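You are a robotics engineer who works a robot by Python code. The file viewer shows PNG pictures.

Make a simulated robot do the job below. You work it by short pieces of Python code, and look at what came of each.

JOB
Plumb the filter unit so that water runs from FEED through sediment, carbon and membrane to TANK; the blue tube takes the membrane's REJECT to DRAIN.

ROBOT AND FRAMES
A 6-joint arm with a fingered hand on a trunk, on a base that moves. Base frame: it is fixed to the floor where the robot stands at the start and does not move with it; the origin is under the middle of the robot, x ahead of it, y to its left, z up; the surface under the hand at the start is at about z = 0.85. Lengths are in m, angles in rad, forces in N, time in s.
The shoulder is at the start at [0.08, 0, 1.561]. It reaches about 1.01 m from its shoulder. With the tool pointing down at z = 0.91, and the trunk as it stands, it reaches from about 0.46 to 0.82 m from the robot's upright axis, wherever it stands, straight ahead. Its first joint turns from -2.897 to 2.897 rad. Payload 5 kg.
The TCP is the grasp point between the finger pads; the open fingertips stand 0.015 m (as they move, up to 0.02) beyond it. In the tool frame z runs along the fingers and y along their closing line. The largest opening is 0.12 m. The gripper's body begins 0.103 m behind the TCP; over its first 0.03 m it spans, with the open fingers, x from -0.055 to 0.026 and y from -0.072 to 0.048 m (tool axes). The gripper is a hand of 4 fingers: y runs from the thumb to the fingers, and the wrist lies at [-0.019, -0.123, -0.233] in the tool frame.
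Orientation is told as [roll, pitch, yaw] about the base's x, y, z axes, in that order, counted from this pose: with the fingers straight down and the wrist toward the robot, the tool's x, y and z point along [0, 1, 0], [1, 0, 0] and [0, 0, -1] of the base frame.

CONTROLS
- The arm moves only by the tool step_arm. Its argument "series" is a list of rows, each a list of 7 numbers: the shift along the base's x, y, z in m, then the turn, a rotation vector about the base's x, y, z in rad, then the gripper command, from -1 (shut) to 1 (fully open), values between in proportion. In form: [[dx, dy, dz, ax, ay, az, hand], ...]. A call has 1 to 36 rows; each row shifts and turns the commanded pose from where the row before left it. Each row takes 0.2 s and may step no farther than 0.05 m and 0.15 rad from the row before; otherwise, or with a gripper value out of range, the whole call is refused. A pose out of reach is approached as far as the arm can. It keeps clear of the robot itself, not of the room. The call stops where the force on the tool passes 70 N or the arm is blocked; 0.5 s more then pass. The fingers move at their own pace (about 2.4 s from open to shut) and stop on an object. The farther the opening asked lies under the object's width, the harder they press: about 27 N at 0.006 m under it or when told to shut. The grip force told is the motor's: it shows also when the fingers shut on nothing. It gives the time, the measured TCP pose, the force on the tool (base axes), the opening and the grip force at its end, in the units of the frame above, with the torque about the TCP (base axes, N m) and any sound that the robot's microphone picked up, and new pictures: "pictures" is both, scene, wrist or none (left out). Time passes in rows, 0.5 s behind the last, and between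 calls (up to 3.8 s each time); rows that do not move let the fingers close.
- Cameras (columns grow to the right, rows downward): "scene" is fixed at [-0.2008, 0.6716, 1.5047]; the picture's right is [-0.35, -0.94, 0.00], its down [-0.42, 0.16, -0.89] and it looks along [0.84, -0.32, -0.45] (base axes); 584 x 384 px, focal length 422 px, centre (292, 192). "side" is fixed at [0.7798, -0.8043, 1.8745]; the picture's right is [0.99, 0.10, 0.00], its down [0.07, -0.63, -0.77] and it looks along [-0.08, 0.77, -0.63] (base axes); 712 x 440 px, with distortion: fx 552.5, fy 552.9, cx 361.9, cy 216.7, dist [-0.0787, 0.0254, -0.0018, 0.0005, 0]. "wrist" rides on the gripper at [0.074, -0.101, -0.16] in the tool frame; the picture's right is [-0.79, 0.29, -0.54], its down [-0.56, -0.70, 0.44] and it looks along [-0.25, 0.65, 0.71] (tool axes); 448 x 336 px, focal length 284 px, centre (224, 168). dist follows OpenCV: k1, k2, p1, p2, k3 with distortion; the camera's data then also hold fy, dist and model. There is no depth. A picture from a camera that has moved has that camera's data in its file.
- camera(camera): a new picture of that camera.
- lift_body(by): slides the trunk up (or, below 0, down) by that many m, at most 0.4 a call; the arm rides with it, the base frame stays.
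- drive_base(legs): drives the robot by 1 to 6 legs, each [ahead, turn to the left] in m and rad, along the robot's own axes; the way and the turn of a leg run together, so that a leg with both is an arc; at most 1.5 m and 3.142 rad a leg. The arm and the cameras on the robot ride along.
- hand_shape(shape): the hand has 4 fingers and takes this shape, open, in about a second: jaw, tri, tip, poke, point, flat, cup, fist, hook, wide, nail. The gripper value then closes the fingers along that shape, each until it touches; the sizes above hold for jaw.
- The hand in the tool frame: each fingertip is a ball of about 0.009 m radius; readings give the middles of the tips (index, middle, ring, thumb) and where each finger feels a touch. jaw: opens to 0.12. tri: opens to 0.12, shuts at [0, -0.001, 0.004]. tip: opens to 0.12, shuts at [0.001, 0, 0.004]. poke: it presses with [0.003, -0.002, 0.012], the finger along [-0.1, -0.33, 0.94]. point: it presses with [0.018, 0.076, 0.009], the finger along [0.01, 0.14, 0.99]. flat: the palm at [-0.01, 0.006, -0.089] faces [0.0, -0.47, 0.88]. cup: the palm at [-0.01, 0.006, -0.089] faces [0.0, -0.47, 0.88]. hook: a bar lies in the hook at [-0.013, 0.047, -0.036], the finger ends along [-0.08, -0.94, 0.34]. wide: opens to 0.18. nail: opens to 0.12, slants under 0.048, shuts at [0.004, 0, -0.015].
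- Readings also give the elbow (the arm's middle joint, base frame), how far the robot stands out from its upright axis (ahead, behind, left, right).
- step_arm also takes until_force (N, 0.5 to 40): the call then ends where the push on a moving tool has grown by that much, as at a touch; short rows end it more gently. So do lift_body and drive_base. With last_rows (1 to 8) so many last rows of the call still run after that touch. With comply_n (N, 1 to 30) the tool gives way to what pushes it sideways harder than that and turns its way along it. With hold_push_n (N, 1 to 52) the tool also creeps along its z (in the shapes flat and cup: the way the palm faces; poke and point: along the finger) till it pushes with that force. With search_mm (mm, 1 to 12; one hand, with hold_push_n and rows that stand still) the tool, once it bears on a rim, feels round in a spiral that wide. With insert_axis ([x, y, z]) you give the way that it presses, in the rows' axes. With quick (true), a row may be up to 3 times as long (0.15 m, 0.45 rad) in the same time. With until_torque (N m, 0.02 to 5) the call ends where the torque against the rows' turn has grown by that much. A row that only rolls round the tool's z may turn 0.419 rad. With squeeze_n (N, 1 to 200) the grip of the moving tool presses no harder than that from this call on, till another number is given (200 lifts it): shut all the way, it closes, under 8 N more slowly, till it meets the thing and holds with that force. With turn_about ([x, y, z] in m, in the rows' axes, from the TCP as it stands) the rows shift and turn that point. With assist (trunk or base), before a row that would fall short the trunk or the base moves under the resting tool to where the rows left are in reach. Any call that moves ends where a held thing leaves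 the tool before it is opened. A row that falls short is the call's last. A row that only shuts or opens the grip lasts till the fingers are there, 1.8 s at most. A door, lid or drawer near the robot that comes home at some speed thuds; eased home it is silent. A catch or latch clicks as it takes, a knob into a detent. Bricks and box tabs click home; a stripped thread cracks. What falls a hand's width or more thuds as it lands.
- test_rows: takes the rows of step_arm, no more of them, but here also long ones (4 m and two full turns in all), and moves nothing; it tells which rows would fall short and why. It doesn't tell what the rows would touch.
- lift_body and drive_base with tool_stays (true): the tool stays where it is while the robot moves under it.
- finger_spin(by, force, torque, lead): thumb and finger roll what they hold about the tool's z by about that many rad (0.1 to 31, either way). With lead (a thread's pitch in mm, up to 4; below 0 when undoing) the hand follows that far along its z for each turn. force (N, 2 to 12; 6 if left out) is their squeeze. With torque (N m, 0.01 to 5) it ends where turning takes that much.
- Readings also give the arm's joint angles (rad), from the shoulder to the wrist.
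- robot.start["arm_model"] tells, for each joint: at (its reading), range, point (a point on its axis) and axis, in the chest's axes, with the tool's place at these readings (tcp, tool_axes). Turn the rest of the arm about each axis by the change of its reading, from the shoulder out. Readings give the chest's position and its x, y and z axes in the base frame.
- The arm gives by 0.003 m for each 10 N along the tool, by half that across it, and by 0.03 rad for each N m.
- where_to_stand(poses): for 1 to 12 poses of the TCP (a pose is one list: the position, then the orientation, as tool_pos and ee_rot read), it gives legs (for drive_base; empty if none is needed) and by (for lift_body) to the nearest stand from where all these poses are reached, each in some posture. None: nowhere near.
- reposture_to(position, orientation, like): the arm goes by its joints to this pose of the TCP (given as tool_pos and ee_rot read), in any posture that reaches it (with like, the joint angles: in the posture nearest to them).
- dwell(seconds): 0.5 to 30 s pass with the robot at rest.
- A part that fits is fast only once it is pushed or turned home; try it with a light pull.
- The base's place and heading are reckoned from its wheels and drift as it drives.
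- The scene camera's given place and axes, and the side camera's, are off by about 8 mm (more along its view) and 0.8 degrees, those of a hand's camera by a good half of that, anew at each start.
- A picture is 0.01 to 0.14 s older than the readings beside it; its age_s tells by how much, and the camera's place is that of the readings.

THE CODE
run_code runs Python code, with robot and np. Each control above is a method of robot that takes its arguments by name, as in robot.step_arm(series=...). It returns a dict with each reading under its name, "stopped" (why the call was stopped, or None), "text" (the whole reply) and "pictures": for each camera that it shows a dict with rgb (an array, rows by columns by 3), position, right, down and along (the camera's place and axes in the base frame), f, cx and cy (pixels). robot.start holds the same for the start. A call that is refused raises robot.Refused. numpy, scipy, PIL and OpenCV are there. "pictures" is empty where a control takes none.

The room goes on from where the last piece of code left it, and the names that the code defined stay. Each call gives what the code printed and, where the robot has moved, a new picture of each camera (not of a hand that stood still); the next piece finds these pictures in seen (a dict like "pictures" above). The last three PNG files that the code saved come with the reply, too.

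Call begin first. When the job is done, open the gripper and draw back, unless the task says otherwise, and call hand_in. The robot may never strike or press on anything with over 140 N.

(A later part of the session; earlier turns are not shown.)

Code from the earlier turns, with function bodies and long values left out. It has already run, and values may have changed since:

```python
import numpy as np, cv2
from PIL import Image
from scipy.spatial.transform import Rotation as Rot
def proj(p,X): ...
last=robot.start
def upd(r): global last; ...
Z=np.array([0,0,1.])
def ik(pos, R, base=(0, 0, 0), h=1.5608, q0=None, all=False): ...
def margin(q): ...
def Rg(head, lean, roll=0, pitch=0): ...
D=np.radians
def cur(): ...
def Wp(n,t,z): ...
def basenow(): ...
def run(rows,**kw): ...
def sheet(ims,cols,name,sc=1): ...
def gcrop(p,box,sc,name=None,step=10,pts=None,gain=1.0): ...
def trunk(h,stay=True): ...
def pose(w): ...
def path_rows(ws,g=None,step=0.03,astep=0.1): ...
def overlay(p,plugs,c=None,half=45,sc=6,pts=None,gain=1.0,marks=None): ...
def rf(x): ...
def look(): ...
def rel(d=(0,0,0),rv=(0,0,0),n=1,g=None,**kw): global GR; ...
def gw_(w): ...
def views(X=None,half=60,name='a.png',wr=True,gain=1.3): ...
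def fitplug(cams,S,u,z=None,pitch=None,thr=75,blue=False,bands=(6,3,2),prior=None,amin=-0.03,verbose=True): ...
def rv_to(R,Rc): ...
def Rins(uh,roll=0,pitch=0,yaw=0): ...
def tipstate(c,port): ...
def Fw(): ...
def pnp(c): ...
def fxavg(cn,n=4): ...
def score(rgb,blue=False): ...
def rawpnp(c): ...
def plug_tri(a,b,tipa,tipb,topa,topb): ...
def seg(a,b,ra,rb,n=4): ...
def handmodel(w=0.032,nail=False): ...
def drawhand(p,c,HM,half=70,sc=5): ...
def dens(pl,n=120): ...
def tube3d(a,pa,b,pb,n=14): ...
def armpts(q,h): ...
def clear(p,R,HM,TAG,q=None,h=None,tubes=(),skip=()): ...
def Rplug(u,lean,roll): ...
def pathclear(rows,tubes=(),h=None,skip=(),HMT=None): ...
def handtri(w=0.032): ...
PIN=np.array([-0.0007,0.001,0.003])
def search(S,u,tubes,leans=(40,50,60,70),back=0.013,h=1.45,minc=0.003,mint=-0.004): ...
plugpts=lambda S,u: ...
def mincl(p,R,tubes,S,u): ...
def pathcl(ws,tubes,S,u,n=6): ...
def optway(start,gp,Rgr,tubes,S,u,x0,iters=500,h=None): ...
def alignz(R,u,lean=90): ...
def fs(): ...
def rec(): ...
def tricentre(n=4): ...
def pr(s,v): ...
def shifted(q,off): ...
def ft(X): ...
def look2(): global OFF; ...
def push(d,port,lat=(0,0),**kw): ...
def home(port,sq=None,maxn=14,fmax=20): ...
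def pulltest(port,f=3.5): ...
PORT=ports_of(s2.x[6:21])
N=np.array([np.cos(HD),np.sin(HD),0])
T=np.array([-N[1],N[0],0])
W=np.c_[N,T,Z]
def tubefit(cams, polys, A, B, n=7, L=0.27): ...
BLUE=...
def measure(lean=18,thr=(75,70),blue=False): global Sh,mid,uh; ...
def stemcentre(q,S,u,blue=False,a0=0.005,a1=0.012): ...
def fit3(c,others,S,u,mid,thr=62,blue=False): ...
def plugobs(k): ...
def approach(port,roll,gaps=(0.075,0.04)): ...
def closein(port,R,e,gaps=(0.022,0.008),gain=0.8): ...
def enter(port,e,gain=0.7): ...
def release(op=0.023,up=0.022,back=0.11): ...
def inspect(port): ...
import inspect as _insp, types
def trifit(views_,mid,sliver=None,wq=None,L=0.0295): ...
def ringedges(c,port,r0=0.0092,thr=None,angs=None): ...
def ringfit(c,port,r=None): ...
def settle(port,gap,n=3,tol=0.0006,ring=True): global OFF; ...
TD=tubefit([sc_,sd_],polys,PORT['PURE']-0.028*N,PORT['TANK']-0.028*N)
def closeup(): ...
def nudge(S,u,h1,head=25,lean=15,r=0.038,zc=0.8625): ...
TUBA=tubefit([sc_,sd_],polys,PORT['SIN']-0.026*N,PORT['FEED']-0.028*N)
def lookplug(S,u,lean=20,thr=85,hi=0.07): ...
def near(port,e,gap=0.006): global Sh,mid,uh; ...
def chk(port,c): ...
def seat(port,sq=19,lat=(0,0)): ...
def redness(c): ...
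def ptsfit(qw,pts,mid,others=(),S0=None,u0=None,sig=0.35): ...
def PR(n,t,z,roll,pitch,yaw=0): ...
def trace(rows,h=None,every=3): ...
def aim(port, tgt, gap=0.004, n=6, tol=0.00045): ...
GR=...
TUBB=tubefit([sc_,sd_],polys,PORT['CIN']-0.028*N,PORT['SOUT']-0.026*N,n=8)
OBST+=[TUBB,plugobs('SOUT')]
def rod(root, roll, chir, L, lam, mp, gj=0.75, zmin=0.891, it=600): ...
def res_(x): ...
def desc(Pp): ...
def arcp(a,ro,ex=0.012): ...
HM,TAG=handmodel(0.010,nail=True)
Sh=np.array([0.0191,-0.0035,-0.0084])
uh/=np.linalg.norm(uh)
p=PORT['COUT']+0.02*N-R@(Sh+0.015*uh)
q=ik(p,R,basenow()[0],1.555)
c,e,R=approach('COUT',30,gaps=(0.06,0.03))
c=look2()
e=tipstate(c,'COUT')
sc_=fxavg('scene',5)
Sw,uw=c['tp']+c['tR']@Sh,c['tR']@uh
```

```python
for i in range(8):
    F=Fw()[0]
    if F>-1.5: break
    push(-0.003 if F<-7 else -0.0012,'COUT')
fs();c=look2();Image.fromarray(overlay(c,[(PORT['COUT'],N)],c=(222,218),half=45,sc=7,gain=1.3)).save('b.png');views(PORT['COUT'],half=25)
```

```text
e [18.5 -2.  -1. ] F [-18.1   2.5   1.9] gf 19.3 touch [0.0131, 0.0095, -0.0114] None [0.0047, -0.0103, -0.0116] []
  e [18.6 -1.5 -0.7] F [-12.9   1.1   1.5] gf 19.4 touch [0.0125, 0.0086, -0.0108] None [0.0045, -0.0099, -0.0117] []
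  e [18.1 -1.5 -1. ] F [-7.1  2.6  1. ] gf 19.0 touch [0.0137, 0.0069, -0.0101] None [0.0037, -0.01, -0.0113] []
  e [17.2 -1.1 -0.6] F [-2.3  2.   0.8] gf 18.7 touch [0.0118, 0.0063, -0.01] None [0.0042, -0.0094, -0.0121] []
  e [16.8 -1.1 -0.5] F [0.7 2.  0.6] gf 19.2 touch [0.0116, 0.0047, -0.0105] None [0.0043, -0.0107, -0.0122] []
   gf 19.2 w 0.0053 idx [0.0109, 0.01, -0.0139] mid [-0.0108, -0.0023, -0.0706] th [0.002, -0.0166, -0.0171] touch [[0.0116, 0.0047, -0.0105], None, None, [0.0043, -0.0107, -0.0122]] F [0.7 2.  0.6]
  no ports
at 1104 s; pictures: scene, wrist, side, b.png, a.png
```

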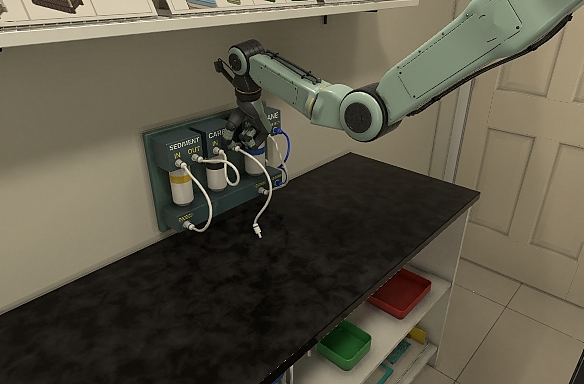

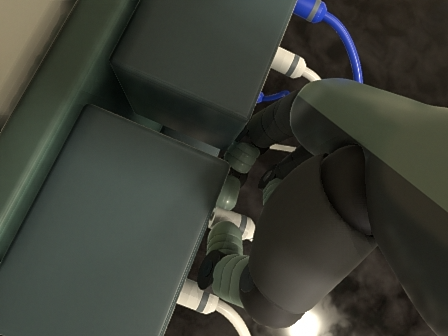

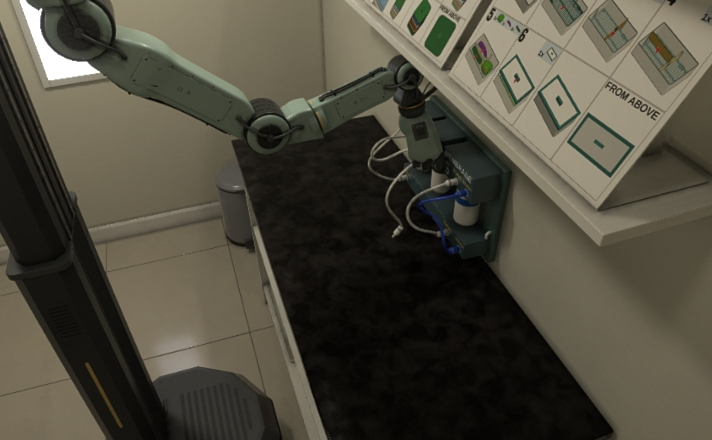

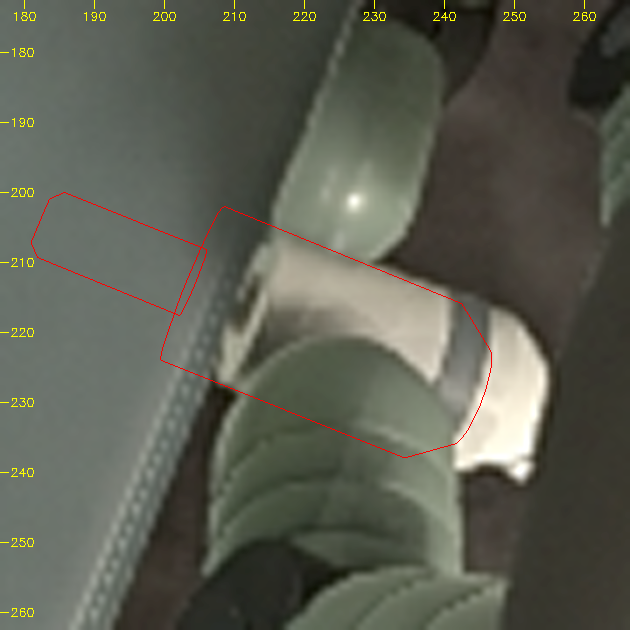

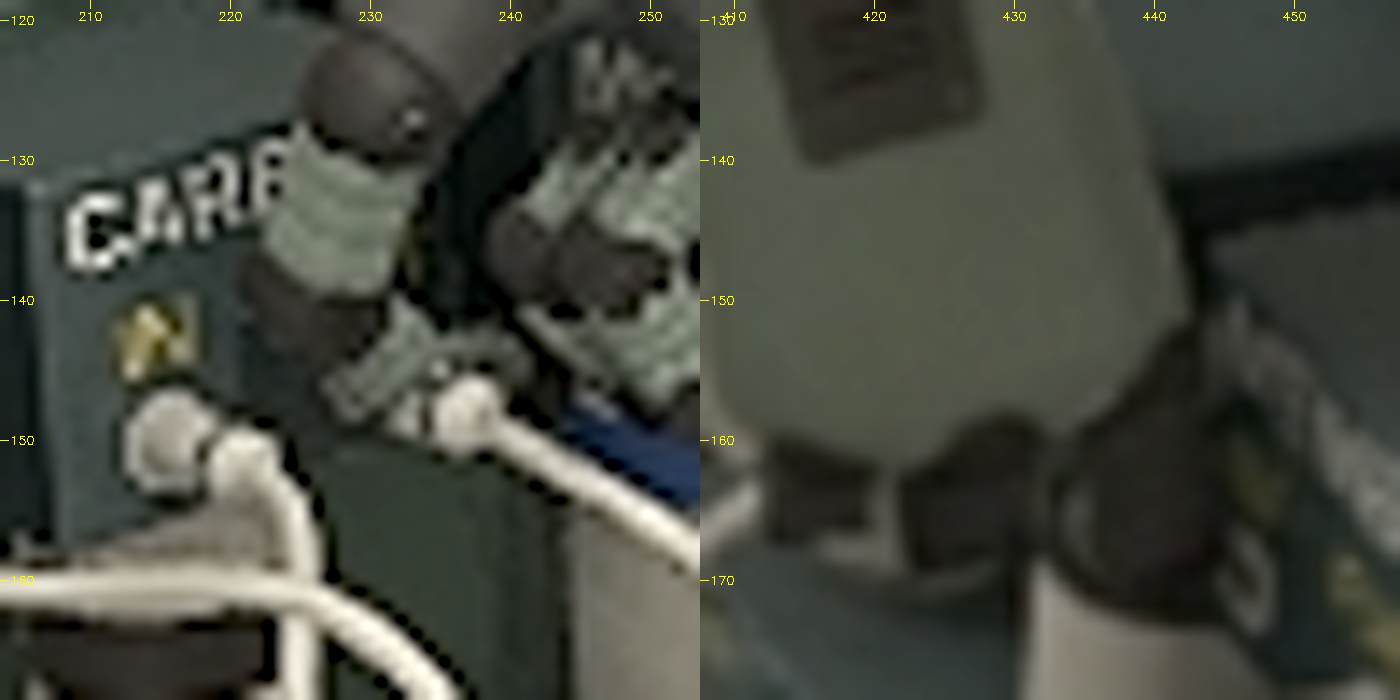

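```python
rel(n=2,g=gw_(0.019));fs();c0=look2()
rel(Wp(-0.014,0.0008,0.0006),n=5,until_force=3);upd(robot.dwell(seconds=0.5));fs();c=look2();e=tipstate(c,'COUT')
sheet([overlay(x,[(PORT['COUT']-0.0057*N,N)],c=(215,215),half=45,sc=7,gain=1.3) for x in (c0,c)],2,'b.png')
```

```text
gf 0.0 w 0.0207 idx [0.0048, 0.0191, -0.0149] mid [-0.0108, -0.0034, -0.0556] th [0.0027, -0.0203, -0.0157] touch [None, None, None, [0.003, -0.0103, -0.0131]] F [0.4 0.5 0.7]
  no ports
   gf 0.1 w 0.0204 idx [0.0041, 0.0187, -0.0149] mid [-0.0108, -0.0034, -0.0556] th [0.0027, -0.0203, -0.0157] touch [None, None, None, None] F [-0.3  0.3  0.3]
  no ports
  tip rel port (n,t,z) mm [ 2.4 -0.1 -0.9] head 0.0 pitch -0.4
at 1108 s; pictures: scene, wrist, side, b.png
```

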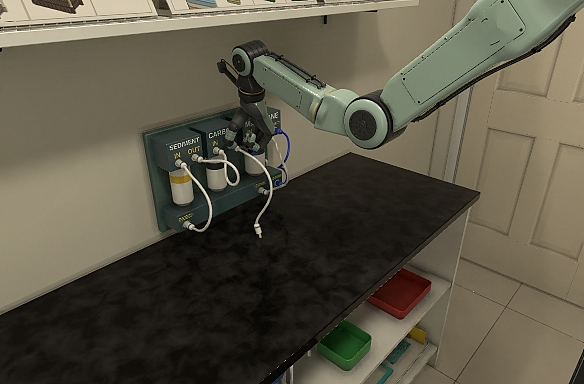

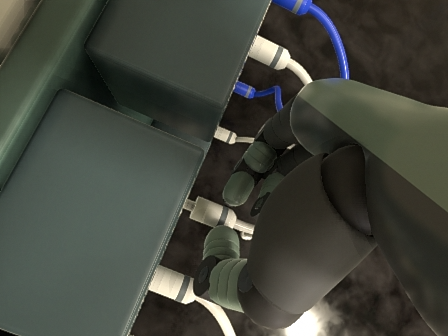

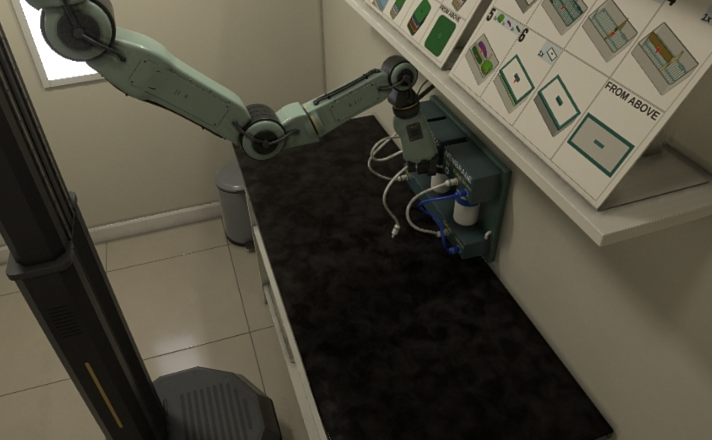

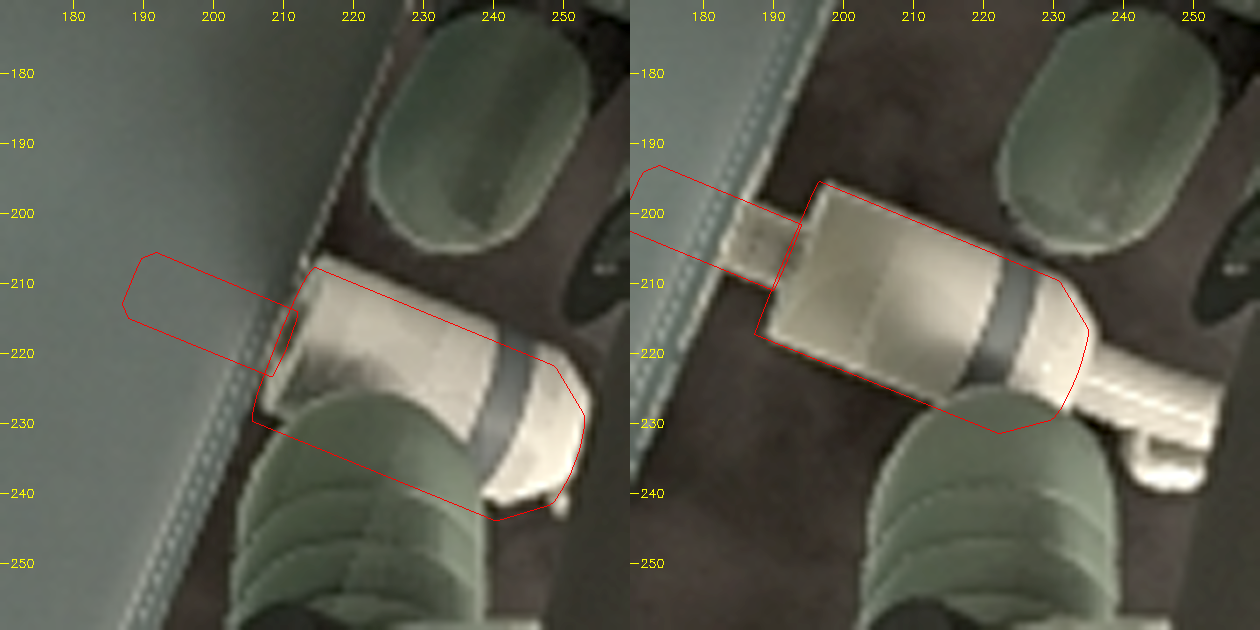

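```python
Sh=Sh+0.0063*uh
rel(n=4,g=-1,squeeze_n=19);fs();c0=look2()
ok=home('COUT',None,maxn=10,fmax=22);print(ok)
c=look2()
sheet([overlay(x,[(PORT['COUT'],N)],c=(215,215),half=45,sc=7,gain=1.3) for x in (c0,c)],2,'b.png')
```

```text
gf 18.8 w 0.0077 idx [0.005, 0.0108, -0.0156] mid [-0.0109, -0.0041, -0.0683] th [0.0028, -0.0145, -0.0176] touch [[0.0023, 0.005, -0.0107], None, None, [0.0057, -0.009, -0.0121]] F [0.3 0.3 0.2]
  no ports
  e [ 8.4 -0.1 -1. ] F [-2.9  0.6  0.3] gf 18.9 touch [0.0025, 0.0049, -0.0112] None [0.0054, -0.0086, -0.0117] []
  e [ 9.  -0.2 -1.1] F [-6.2  0.7  0. ] gf 19.6 touch [0.0025, 0.0051, -0.0111] None [0.0047, -0.0091, -0.0119] []
  e [10.3 -0.3 -0.5] F [-8.5  0.  -0.3] gf 19.6 touch [0.0063, 0.0055, -0.0104] None [0.0052, -0.0081, -0.0121] []
  e [12.7  0.7 -0.3] F [-9.7  0.   1.7] gf 19.2 touch [0.0024, 0.0052, -0.0112] None [0.0022, -0.0093, -0.0128] []
  e [13.7 -0.6  0.1] F [-9.9  1.2  0.9] gf 19.0 touch [0.0024, 0.0051, -0.0115] None [0.0033, -0.0086, -0.0132] []
  e [14.1 -0.6  0.1] F [-11.5   0.8   1. ] gf 18.7 touch [0.0023, 0.0054, -0.011] None [0.0029, -0.0074, -0.0136] []
  e [15.8 -0.3  0.5] F [-13.5   0.3   1.1] gf 19.2 touch [0.002, 0.005, -0.0113] None [0.0028, -0.0077, -0.0132] []
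  e [17.7  0.2  0.8] F [-12.9   1.3   1.8] gf 18.8 touch [0.0027, 0.0048, -0.0113] None [0.0038, -0.0089, -0.0121] ['heard: snap']
  e [17.8  0.2  0.8] F [-14.1   1.6   2.3] gf 19.1 touch [0.002, 0.0048, -0.0106] None [0.0048, -0.0088, -0.0124] []
True
  no ports
at 1118 s; pictures: scene, wrist, side, b.png
```

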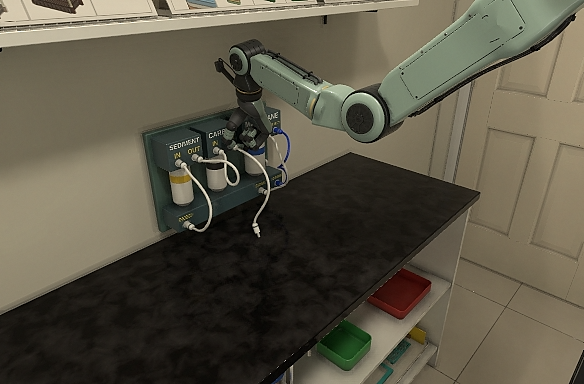

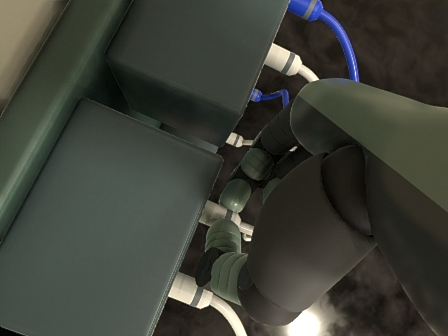

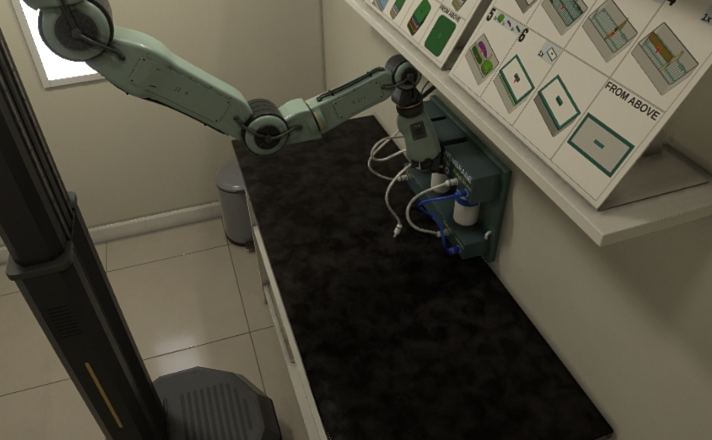

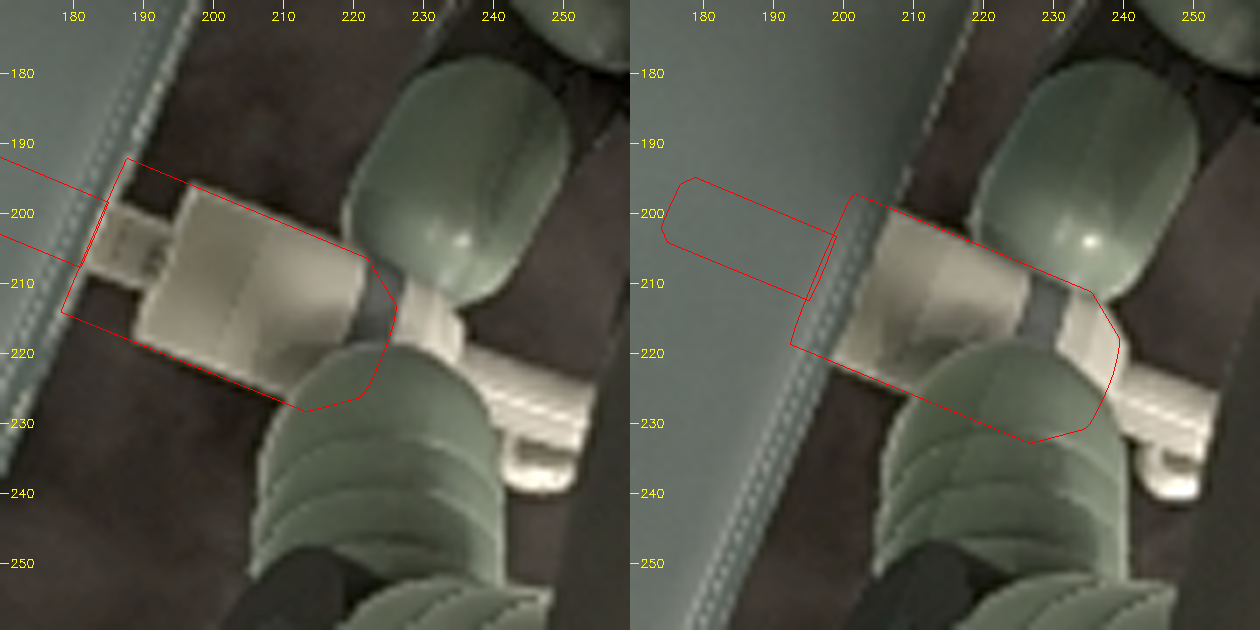

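```python
pulltest('COUT')
release(op=0.021,up=0.016,back=0.06)
rows=path_rows([(0.76,-0.01,1.11,15,28,10)],step=0.02)
if pathclear(rows,OBST): run(rows)
inspect('COUT');sc_=fxavg('scene',4);sd_=fxavg('side',4)
sheet([gcrop(sc_,(205,130,295,250),7,gain=1.3),gcrop(sd_,(360,135,450,255),7,gain=1.3)],2,'a.png')
```

```text
e [17.5  0.2  0.8] F [-9.2  1.9  2.8] gf 19.4 touch [0.0031, 0.0051, -0.011] None [0.0047, -0.0089, -0.0123] []
  e [18.6 -0.3  0.5] F [-5.2  1.6  2.3] gf 18.8 touch [0.003, 0.0048, -0.0114] None [0.0045, -0.0093, -0.0122] []
  e [17.5 -0.4  1. ] F [0.5 1.3 2.5] gf 18.8 touch [0.0024, 0.0041, -0.0104] None [0.0064, -0.0087, -0.0108] []
  e [17.2 -0.1  0.9] F [3.  1.3 3. ] gf 19.1 touch [0.0027, 0.0031, -0.0113] None [0.0064, -0.0089, -0.013] []
  e [16.1  1.1  0.1] F [6.6 1.4 2.3] gf 18.9 touch [0.0024, 0.004, -0.0111] None [0.0067, -0.01, -0.0112] []
HOLDS
  e [16.5  1.1  0.1] F [2.8 1.8 2.4] gf 18.8 touch [0.0015, 0.0046, -0.0114] None [0.0064, -0.0088, -0.0128] []
   gf 0.0 w 0.023 idx [0.0044, 0.02, -0.0145] mid [-0.011, -0.0045, -0.0572] th [0.0034, -0.0207, -0.0158] touch [None, None, None, None] F [0.1 0.1 0.6]
  rows 6 env 0.023 shelf:wrist@0 tube 0.057 idx@0 margin 0.14 [-0.1   0.15  2.05 -0.42 -1.68  1.46]
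  pnp ['MIN'] ports off mm [ 0.1  0.5 -0.2] sd [1.1 0.5 1. ] res [ 0. -0.]
at 1131 s; pictures: scene, wrist, side, b.png, a.png
```

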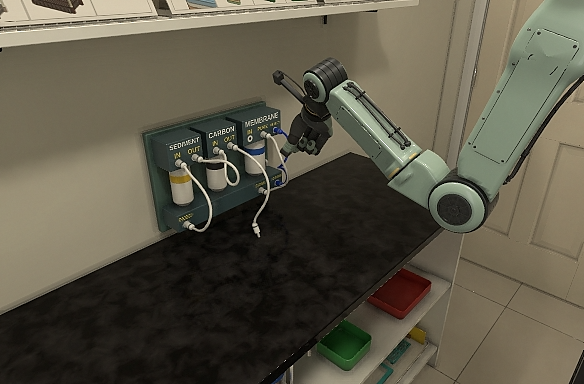

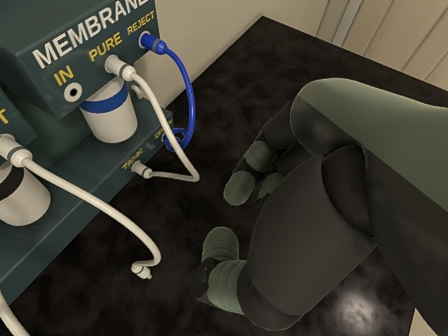

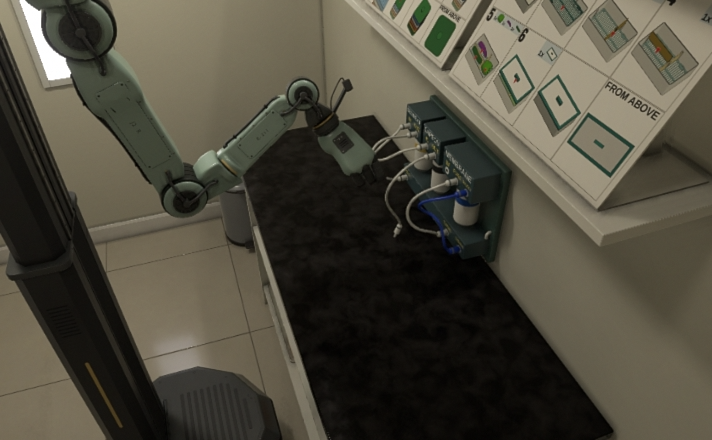

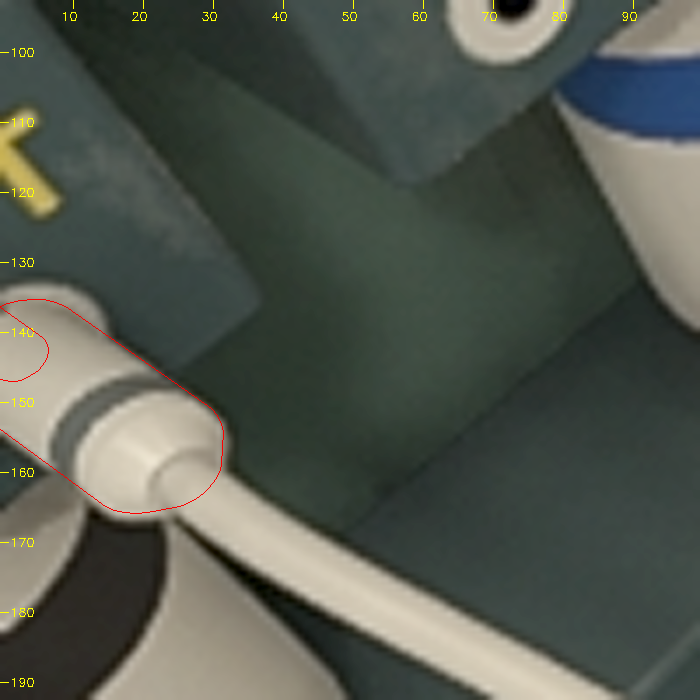

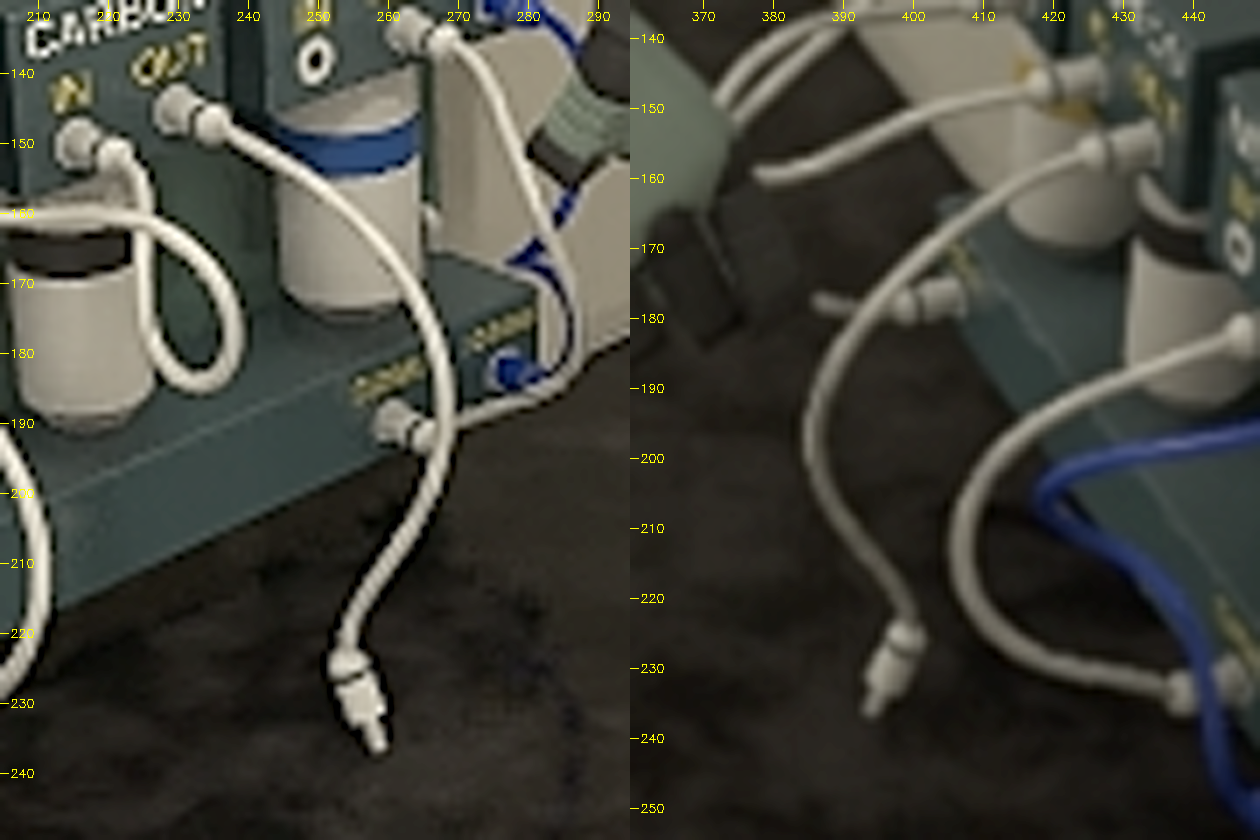

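```python
OBST.append(plugobs('COUT'))
S,u=plug_tri(sc_,sd_,(258.7,237),(393.7,236.8),(254,223),(399.3,224))
c=look()
S,u,E=fitplug([sc_,sd_,c],S,u,thr=[70,50,70],bands=(3,2,1.5))
print('tip',(S+0.015*u)@W,'u',u@W)
sheet([overlay(p_,[(S,u)],pts=e_,half=20,sc=14,gain=1.4) for p_,e_ in zip((sc_,sd_,c),E)],3,'a.png')
polys=[[(236.5,147.5),(245,152),(254,159),(262,169),(266.8,180),(268,191),(266.5,202),(262,210),(257,216),(254.3,222.5)],[(423.5,156.5),(414,161),(403,170),(393,180),(387,190),(385.5,198),(388,207),(394,215),(398,220),(399.3,224)]]
TUBC=tubefit([sc_,sd_],polys,PORT['COUT']-0.028*N,S-0.026*u)
print(np.round(TUBC[::8]@W,3),desc(dens(TUBC@W,21)))
```

```text
tip [0.8433 0.0272 0.8496] top [0.8589 0.0288 0.8905] len 0.043806058849102415 [[0.0, 0.0], [0.1, -0.1]] [[-0.1, -0.1], [-0.0, 0.1]]
fit n [69, 63, 85] rms 0.20 S [0.8489 0.028  0.8655] head -172.9 pitch -67.1
tip [0.8431 0.0273 0.8517] u [-0.3864 -0.0483 -0.9211]
len 0.286 rms 0.14
[[0.918 0.026 1.1  ]
 [0.89  0.023 1.095]
 [0.863 0.019 1.084]
 [0.84  0.015 1.066]
 [0.821 0.015 1.044]
 [0.811 0.016 1.018]
 [0.813 0.016 0.989]
 [0.823 0.015 0.961]
 [0.837 0.016 0.937]
 [0.851 0.021 0.912]] belly [0.811 0.016 1.005] end [0.859 0.029 0.889] lean heading 205 angle 29
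at 1131 s; pictures: a.png
```

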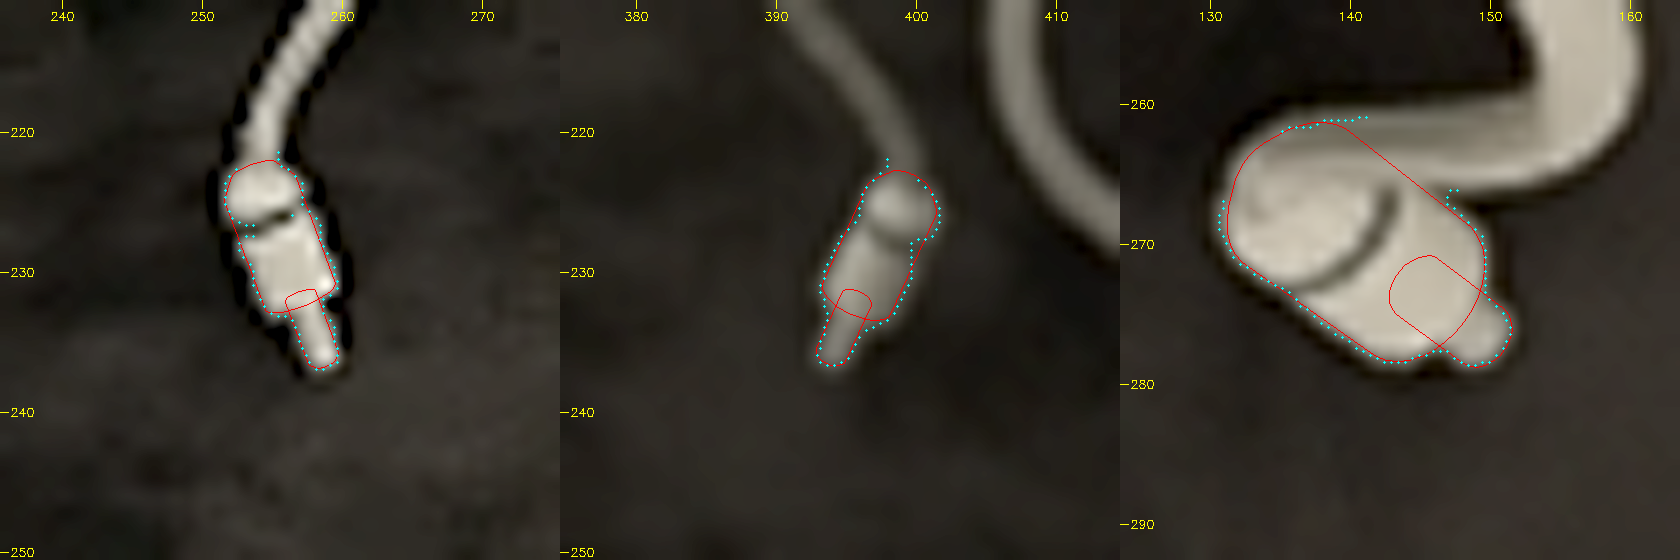

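```python
b=basenow()[0];tip0=S+0.015*u;HMo=handtri(0.03);HMc=handtri(0.005);wgt=np.linspace(0,1,len(TUBC))[:,None]**2
def cand(psi,a,bb,Lp=0.0315):
    zt=-(Z+np.tan(D(a))*N+np.tan(D(bb))*T);zt/=np.linalg.norm(zt)
    x=np.cos(D(psi))*N+np.sin(D(psi))*T;x-=(x@zt)*zt;x/=np.linalg.norm(x);R=np.c_[x,np.cross(zt,x),zt]
    ut=R.T@u;dy=np.degrees(np.arcsin(ut[1]));uf=R@np.array([ut[0],0,np.sqrt(1-ut[0]**2)])
    X=tip0-Lp*uf;return X-R@PIN,R,np.degrees(np.arccos(ut[0])),dy,uf
out=[]
for psi in range(120,185,5):
    for a in (-8,-4,0,4,8,12):
        for bb in (-4,0,4,8,12,16,20):
            p,R,ln,dy,uf=cand(psi,a,bb)
            if ln<68 or abs(dy)>25: continue
            Q=ik(p,R,b,1.46,all=True)
            if not Q or margin(Q[1])<0.1: continue
            ce,ct=clear(p,R,*HMo,Q[1],1.46,OBST);own=clear(p,R,*HMo,None,None,[TUBC[:-5]])[1]
            own2=clear(p,R,*HMc,None,None,[(TUBC+wgt*(-0.039*(uf-u)))[:-8]])[1]
            out.append((min(ce[0],ct[0],own[0]+0.002,own2[0]+0.002),psi,a,bb,round(ln),round(dy),'env %.3f %s'%ce,'others %.3f %s'%ct,'own %.3f %s'%own,'shut %.3f %s'%own2))
out.sort(reverse=True)
for o in out[:18]: print('%.4f'%o[0],*o[1:])
```

```text
0.0008 155 4 8 71 -4 env 0.016 table:mid others 0.001 wrist own -0.001 wrist shut -0.001 wrist
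-0.0002 150 8 8 75 -3 env 0.014 bar:palm others 0.003 wrist own -0.001 wrist shut -0.002 th
-0.0003 150 12 8 78 -1 env 0.006 bar:palm others 0.001 wrist own 0.003 wrist shut -0.002 th
-0.0009 155 8 8 75 -2 env 0.014 bar:palm others -0.001 wrist own 0.003 wrist shut -0.001 th
-0.0012 130 0 -4 81 -22 env 0.021 table:th others -0.001 wrist own -0.001 palm shut -0.002 palm
-0.0015 165 12 12 77 5 env 0.003 heads:wrist others 0.007 wrist own -0.003 wrist shut -0.003 wrist
-0.0015 125 4 -4 85 -19 env 0.020 table:mid others -0.001 wrist own 0.000 palm shut -0.001 th
-0.0015 140 4 4 75 -11 env 0.018 table:mid others 0.001 wrist own -0.002 palm shut -0.003 th
-0.0016 160 4 8 71 -2 env 0.016 table:mid others -0.002 wrist own 0.002 wrist shut 0.001 th
-0.0020 130 4 0 80 -16 env 0.019 table:mid others 0.002 wrist own -0.002 palm shut -0.004 th
-0.0021 150 4 8 71 -5 env 0.016 table:idx others 0.004 wrist own -0.004 wrist shut -0.004 wrist
-0.0021 145 0 4 71 -12 env 0.019 table:idx others 0.001 wrist own -0.004 palm shut -0.003 palm
-0.0021 130 8 0 83 -13 env 0.017 table:mid others -0.002 wrist own 0.001 th shut -0.004 th
-0.0024 120 4 -4 86 -20 env 0.020 table:mid others 0.006 wrist own -0.003 palm shut -0.004 th
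-0.0024 145 12 8 78 -2 env 0.007 bar:palm others 0.006 wrist own -0.001 wrist shut -0.004 th
-0.0026 155 12 8 78 0 env 0.006 bar:palm others -0.003 wrist own 0.006 wrist shut -0.001 th
-0.0028 135 12 4 82 -7 env 0.010 bar:palm others 0.000 wrist own -0.000 th shut -0.005 th
-0.0028 145 8 8 75 -5 env 0.015 table:mid others 0.006 wrist own -0.005 wrist shut -0.005 wrist
at 1131 s; pictures: none, as the robot has not moved
```

```python
SOFT=[TD,BLUE,TUBB,TUBA];HARD=[plugobs(k) for k in PORT if k!='MIN']
out=[]
for psi in range(115,175,5):
    for a in (0,4,8,12):
        for bb in (-6,-3,0,3,6,9):
            p,R,ln,dy,uf=cand(psi,a,bb)
            if ln<74 or abs(dy)>22: continue
            Q=ik(p,R,b,1.46,all=True)
            if not Q or margin(Q[1])<0.1: continue
            ce,ct=clear(p,R,*HMo,Q[1],1.46,SOFT);ch=clear(p,R,*HMo,Q[1],1.46,HARD)[1];own=clear(p,R,*HMo,None,None,[TUBC[:-5]])[1]
            own2=clear(p,R,*HMc,None,None,[(TUBC+wgt*(-0.039*(uf-u)))[:-8]])[1]
            out.append((min(ce[0]-0.006,ch[0]-0.006,ct[0]+0.012,own[0],own2[0]+0.002),psi,a,bb,round(ln),round(dy),'env %.3f %s'%ce,'soft %.3f %s'%ct,'hard %.3f'%ch[0],'own %.3f %s'%own,'shut %.3f %s'%own2))
out.sort(reverse=True)
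for o in out[:12]: print('%.4f'%o[0],*o[1:])
```

```text
0.0034 125 4 -6 86 -20 env 0.020 table:mid soft -0.006 wrist hard 0.069 own 0.004 palm shut 0.001 th
0.0031 165 8 9 74 2 env 0.014 table:mid soft -0.002 wrist hard 0.011 own 0.005 wrist shut 0.001 th
0.0029 155 8 6 75 -4 env 0.015 bar:palm soft -0.008 wrist hard 0.023 own 0.009 wrist shut 0.001 th
0.0028 145 4 3 75 -11 env 0.018 table:mid soft -0.008 wrist hard 0.053 own 0.005 palm shut 0.001 th
0.0025 140 4 0 78 -14 env 0.019 table:mid soft -0.009 wrist hard 0.061 own 0.005 palm shut 0.002 th
0.0021 130 4 -3 82 -18 env 0.020 table:mid soft -0.006 wrist hard 0.072 own 0.002 palm shut 0.000 th
0.0018 160 8 9 74 0 env 0.014 table:mid soft -0.000 wrist hard 0.020 own 0.003 wrist shut -0.000 th
0.0016 130 8 -3 85 -15 env 0.018 table:mid soft -0.010 wrist hard 0.063 own 0.006 th shut -0.000 th
0.0016 150 8 6 76 -5 env 0.015 bar:palm soft -0.005 wrist hard 0.034 own 0.005 wrist shut -0.000 th
0.0014 135 8 0 82 -12 env 0.017 table:mid soft -0.009 wrist hard 0.055 own 0.005 th shut -0.001 th
0.0013 140 8 3 79 -9 env 0.016 table:mid soft -0.007 wrist hard 0.048 own 0.004 th shut -0.001 th
0.0008 135 4 0 79 -15 env 0.019 table:mid soft -0.004 wrist hard 0.070 own 0.001 palm shut -0.001 th
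at 1131 s; pictures: none, as the robot has not moved
```

```python
gp,Rgr,ln,dy,uf=cand(135,6,-2);print(ln,dy,gp@W)
HM,TAG=handtri(0.036);PP=np.array([S+a*u for a in np.linspace(-0.024,0,5)])
def sc1(p,R):
    ce,ct=clear(p,R,HM,TAG,None,None,SOFT);own=clear(p,R,HM,TAG,None,None,[TUBC[:-4]])[1];pl_=clear(p,R,HM,TAG,None,None,[PP])[1]
    return min(ce[0]-0.006,ct[0]+0.012,own[0],pl_[0]-0.0042),(ce,ct,own,pl_)
def scway(ws,n=6,verbose=False):
    m=[]
    for (p0,Ra),(p1,Rb) in zip(ws[:-1],ws[1:]):
        rv=rv_to(Rb,Ra)
        for s in np.linspace(0,1,n+1)[1:]:
            v,d=sc1(p0+(p1-p0)*s,Rot.from_rotvec(rv*s).as_matrix()@Ra);m.append(v)
            if verbose: print(np.round((p0+(p1-p0)*s)@W,3),'%.4f'%v,['%.3f %s'%x for x in d])
    return -np.log(np.mean(np.exp(-np.minimum(m,0.012)/0.001)))*0.001
start=pose((0.72,-0.03,0.93,100,0))
def mk(x): return [start]+[(gp+Wp(*x[6*i:6*i+3]),Rot.from_rotvec(Wp(*x[6*i+3:6*i+6])*5).as_matrix()@Rgr) for i in range(len(x)//6)]+[(gp,Rgr)]
rng=np.random.default_rng(1);xw=np.array([-0.06,-0.05,0.01,0,0,-0.13, -0.005,-0.04,0.004,0,0,-0.12, 0.008,-0.018,0.002,0,0,-0.05])
fb=scway(mk(xw))
for i in range(700):
    y=xw+rng.normal(size=len(xw))*0.008*(rng.random(len(xw))<0.3)*rng.random();fy=scway(mk(y))-0.002*(np.abs(y).sum()-np.abs(xw).sum())
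    if fy>fb: xw,fb=y,scway(mk(y))
print(np.round(xw,3),fb);wsC=mk(xw);scway(wsC,n=3,verbose=True)
```

```text
81.61194170092242 -15.146207830051251 [0.8487 0.0226 0.8854]
[-0.045 -0.042 -0.002  0.003  0.001 -0.137  0.002 -0.028 -0.004 -0.002 -0.    -0.116  0.023 -0.008  0.03  -0.005 -0.005 -0.059] 0.003355301436356913
[ 0.748 -0.026  0.915] 0.0198 ['0.049 table:mid', '0.027 palm', '0.020 idx', '0.079 idx']
[ 0.776 -0.023  0.899] 0.0070 ['0.033 table:mid', '0.003 palm', '0.007 idx', '0.049 idx']
[ 0.803 -0.019  0.884] 0.0070 ['0.016 table:mid', '-0.005 palm', '0.009 idx', '0.025 idx']
[ 0.819 -0.014  0.883] 0.0075 ['0.016 table:mid', '-0.005 palm', '0.008 idx', '0.016 idx']
[ 0.835 -0.01   0.882] 0.0066 ['0.015 table:mid', '-0.005 palm', '0.010 idx', '0.011 idx']
[ 0.85  -0.005  0.881] 0.0081 ['0.014 table:mid', '-0.004 palm', '0.015 palm', '0.014 idx']
[0.857 0.001 0.892] 0.0067 ['0.023 bar:mid', '-0.005 palm', '0.012 th', '0.011 idx']
[0.864 0.008 0.904] 0.0079 ['0.017 bar:mid', '-0.000 palm', '0.008 palm', '0.016 idx']
[0.871 0.014 0.915] 0.0038 ['0.010 bar:ring', '0.003 wrist', '0.004 palm', '0.025 th']
[0.864 0.017 0.905] 0.0060 ['0.015 bar:ring', '-0.003 wrist', '0.006 palm', '0.015 idx']
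[0.856 0.02  0.895] 0.0033 ['0.021 bar:ring', '-0.008 wrist', '0.008 palm', '0.007 idx']
[0.849 0.023 0.885] 0.0005 ['0.018 table:mid', '-0.012 wrist', '0.008 palm', '0.008 idx']
at 1131 s; pictures: none, as the robot has not moved
```

```python
print(cur()[0]@W, last['chest position'], GR, last.get('opening'))
```

```text
[ 0.7595 -0.0109  1.109 ] [0.1253, 0.0596, 1.554] -0.6499999999999999 None
at 1131 s; pictures: none, as the robot has not moved
```

```python
from PIL import Image
ps=robot.camera(camera='scene')['pictures']['scene'];pd=robot.camera(camera='side')['pictures']['side']
Image.fromarray(ps['rgb']).resize((1168,768),Image.LANCZOS).save('a.png');Image.fromarray(pd['rgb']).resize((1424,880),Image.LANCZOS).save('b.png')
print(last['text'])
```

```text
time: 1130.7
tool_pos: [0.6941, 0.3084, 1.109]
ee_rot: [0.487, 0.176, -0.879]
wrist_force: [0.9, -0.2, -0.4]
mean force: [-0.11, 0.08, 0.01]
torque: [-0.05, 0.0, 0.0]
width: 0.0221
gripper_force: 0.0
shape: nail
fingertips: [[0.0044, 0.02, -0.0145], [-0.0117, -0.0052, -0.0563], [-0.0331, -0.0094, -0.0647], [0.0034, -0.0207, -0.0158]]
joint angles: [-0.096, 0.154, 0.0, 2.047, -0.417, -1.682, 1.456]
elbow: [0.2851, 0.1425, 1.1564]
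trunk travel left (down, up): [-0.832, 0.008]
robot x, y, heading: [0.1189, 0.063, 0.433]
stands out: [0.638, 0.296, 0.338, 0.338]
chest position: [0.1253, 0.0596, 1.554]
chest axes: [[0.9073, 0.4204, 0.0], [-0.4204, 0.9073, 0.0], [0.0, 0.0, 1.0]]
at 1131 s; pictures: a.png, b.png
```

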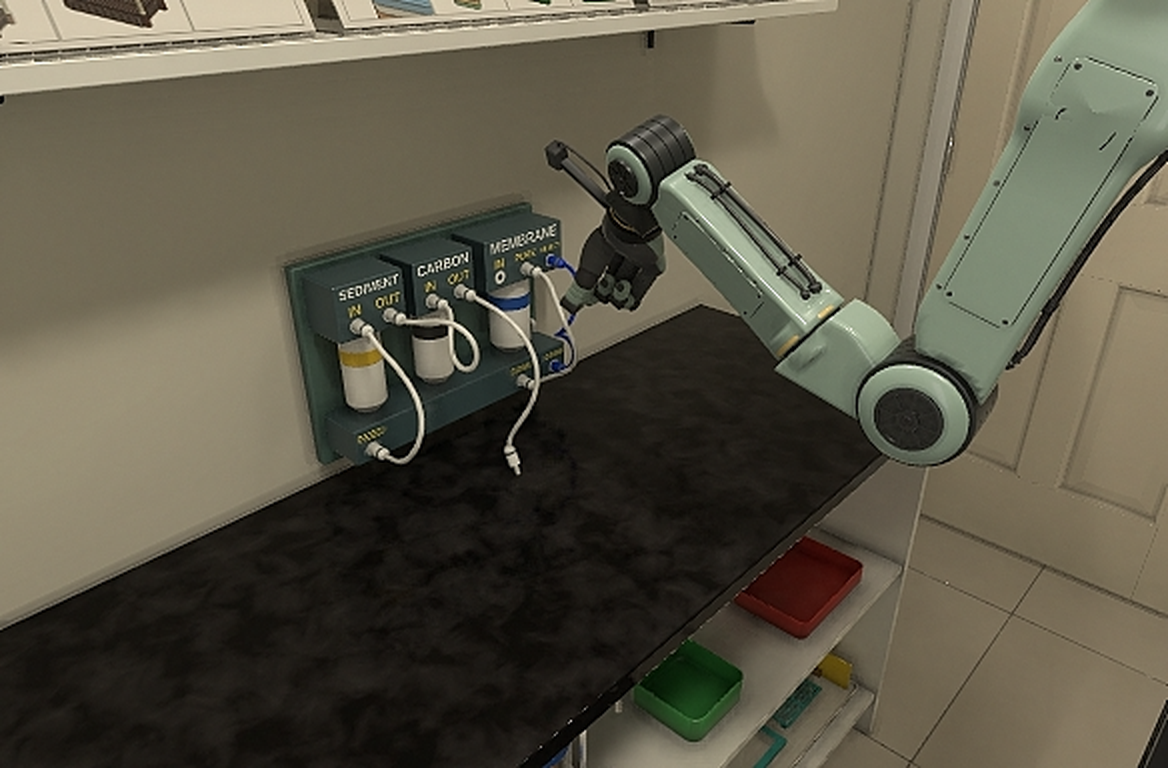

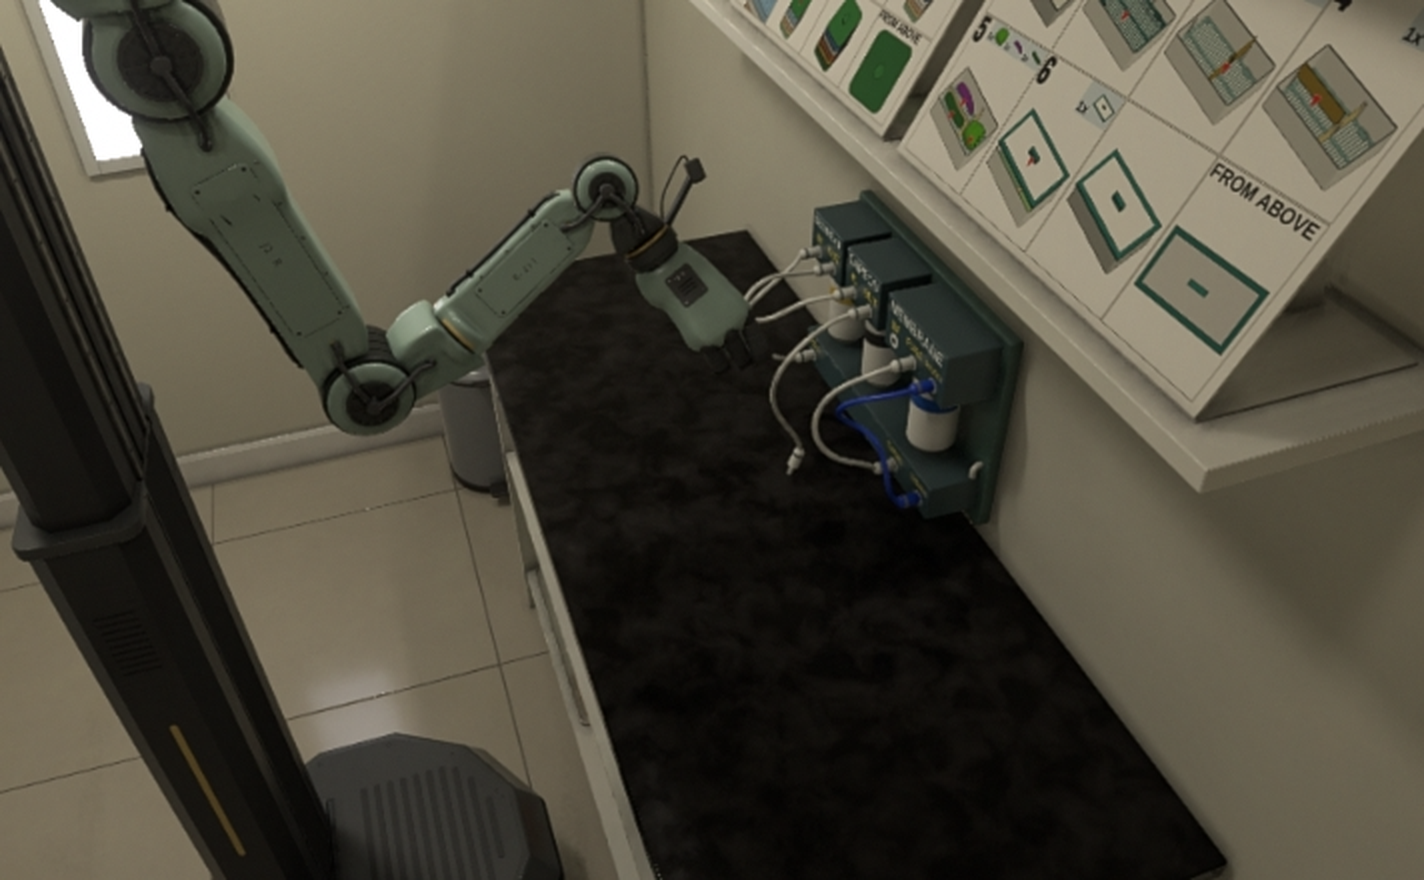

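```python
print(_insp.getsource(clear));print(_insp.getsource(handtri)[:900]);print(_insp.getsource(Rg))
HM,TAG=handmodel(0.023,True)
ALL=list(OBST)+[TUBC]
rows=path_rows([(0.70,-0.02,1.07,45,10,5),(0.70,-0.03,0.97,100,0)])
print(pathclear(rows,ALL));trace(rows)
print(PIN)
```

```text
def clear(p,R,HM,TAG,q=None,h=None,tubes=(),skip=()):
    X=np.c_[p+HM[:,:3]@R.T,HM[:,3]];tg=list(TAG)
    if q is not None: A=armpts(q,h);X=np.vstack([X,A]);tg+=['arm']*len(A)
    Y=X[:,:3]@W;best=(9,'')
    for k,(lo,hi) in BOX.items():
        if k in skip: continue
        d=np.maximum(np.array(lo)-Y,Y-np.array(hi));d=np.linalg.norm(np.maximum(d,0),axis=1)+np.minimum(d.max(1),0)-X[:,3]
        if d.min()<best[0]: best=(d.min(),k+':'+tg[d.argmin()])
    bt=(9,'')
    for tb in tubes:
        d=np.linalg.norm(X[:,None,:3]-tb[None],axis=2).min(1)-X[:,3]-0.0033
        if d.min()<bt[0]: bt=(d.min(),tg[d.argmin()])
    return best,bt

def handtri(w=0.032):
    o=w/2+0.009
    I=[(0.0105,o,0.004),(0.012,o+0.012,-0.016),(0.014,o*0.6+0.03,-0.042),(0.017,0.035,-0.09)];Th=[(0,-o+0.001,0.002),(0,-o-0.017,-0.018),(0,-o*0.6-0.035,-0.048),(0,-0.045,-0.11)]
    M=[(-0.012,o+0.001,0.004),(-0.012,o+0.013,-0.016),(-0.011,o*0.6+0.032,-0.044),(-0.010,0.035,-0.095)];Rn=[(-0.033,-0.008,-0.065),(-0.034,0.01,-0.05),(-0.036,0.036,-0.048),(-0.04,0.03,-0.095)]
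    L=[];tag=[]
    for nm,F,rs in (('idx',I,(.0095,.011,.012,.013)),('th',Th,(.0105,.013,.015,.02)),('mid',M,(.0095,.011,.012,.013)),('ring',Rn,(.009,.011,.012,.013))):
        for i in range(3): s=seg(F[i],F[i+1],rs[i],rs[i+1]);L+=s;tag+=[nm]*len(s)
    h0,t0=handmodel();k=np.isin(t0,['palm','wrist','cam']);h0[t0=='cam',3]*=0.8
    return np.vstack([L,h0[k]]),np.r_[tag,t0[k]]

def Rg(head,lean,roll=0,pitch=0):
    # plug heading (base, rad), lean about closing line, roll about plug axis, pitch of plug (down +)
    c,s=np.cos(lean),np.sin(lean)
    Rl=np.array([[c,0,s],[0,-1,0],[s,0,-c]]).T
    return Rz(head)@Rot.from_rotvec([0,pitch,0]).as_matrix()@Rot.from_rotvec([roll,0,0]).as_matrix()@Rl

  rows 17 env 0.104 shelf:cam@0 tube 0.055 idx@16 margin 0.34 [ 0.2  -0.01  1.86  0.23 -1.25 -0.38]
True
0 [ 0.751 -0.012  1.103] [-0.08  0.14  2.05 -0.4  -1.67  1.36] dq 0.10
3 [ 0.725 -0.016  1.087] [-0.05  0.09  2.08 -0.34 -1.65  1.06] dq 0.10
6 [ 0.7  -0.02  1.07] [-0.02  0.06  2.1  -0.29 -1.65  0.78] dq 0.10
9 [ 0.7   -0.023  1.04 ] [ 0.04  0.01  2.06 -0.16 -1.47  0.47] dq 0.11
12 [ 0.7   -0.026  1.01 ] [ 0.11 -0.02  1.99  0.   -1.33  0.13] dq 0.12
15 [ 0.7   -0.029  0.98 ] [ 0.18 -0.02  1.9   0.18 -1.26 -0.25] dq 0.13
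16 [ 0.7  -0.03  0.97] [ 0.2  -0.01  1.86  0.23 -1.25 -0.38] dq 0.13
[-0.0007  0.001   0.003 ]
at 1131 s; pictures: none, as the robot has not moved
```

```python
run(rows,until_force=5) if False else run(rows)
upd(robot.hand_shape(shape='tri'));GR=1
rel(n=2,g=gw_(0.036));rel(n=3)
trunk(1.46);fs()
HM,TAG=handtri(0.036)
print(cur()[0]@W,last['text'])
```

```text
gf 0.1 w 0.036 idx [0.0107, 0.0271, 0.0047] mid [-0.0119, 0.0267, 0.0045] th [-0.0005, -0.0287, 0.0031] touch [None, None, None, None] F [ 1.   0.1 -1.5]
[ 0.6987 -0.0297  0.9709] time: 1140.5
tool_pos: [0.6468, 0.2659, 0.9709]
ee_rot: [0.007, -0.001, 0.605]
wrist_force: [0.9, 0.5, -1.5]
torque: [0.01, 0.0, 0.0]
width: 0.036
gripper_force: 0.1
shape: tri
fingertips: [[0.0107, 0.0271, 0.0047], [-0.0119, 0.0267, 0.0045], [-0.0331, -0.0094, -0.0647], [-0.0005, -0.0287, 0.0031]]
joint angles: [0.197, 0.054, 0.0, 2.079, 0.223, -1.522, -0.305]
elbow: [0.2579, 0.108, 1.0583]
trunk travel left (down, up): [-0.738, 0.102]
robot x, y, heading: [0.1189, 0.063, 0.433]
stands out: [0.634, 0.296, 0.338, 0.338]
chest position: [0.1251, 0.0583, 1.4597]
chest axes: [[0.9073, 0.4204, -0.0001], [-0.4204, 0.9073, 0.0], [0.0001, 0.0, 1.0]]
at 1141 s; pictures: scene, wrist, side
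```

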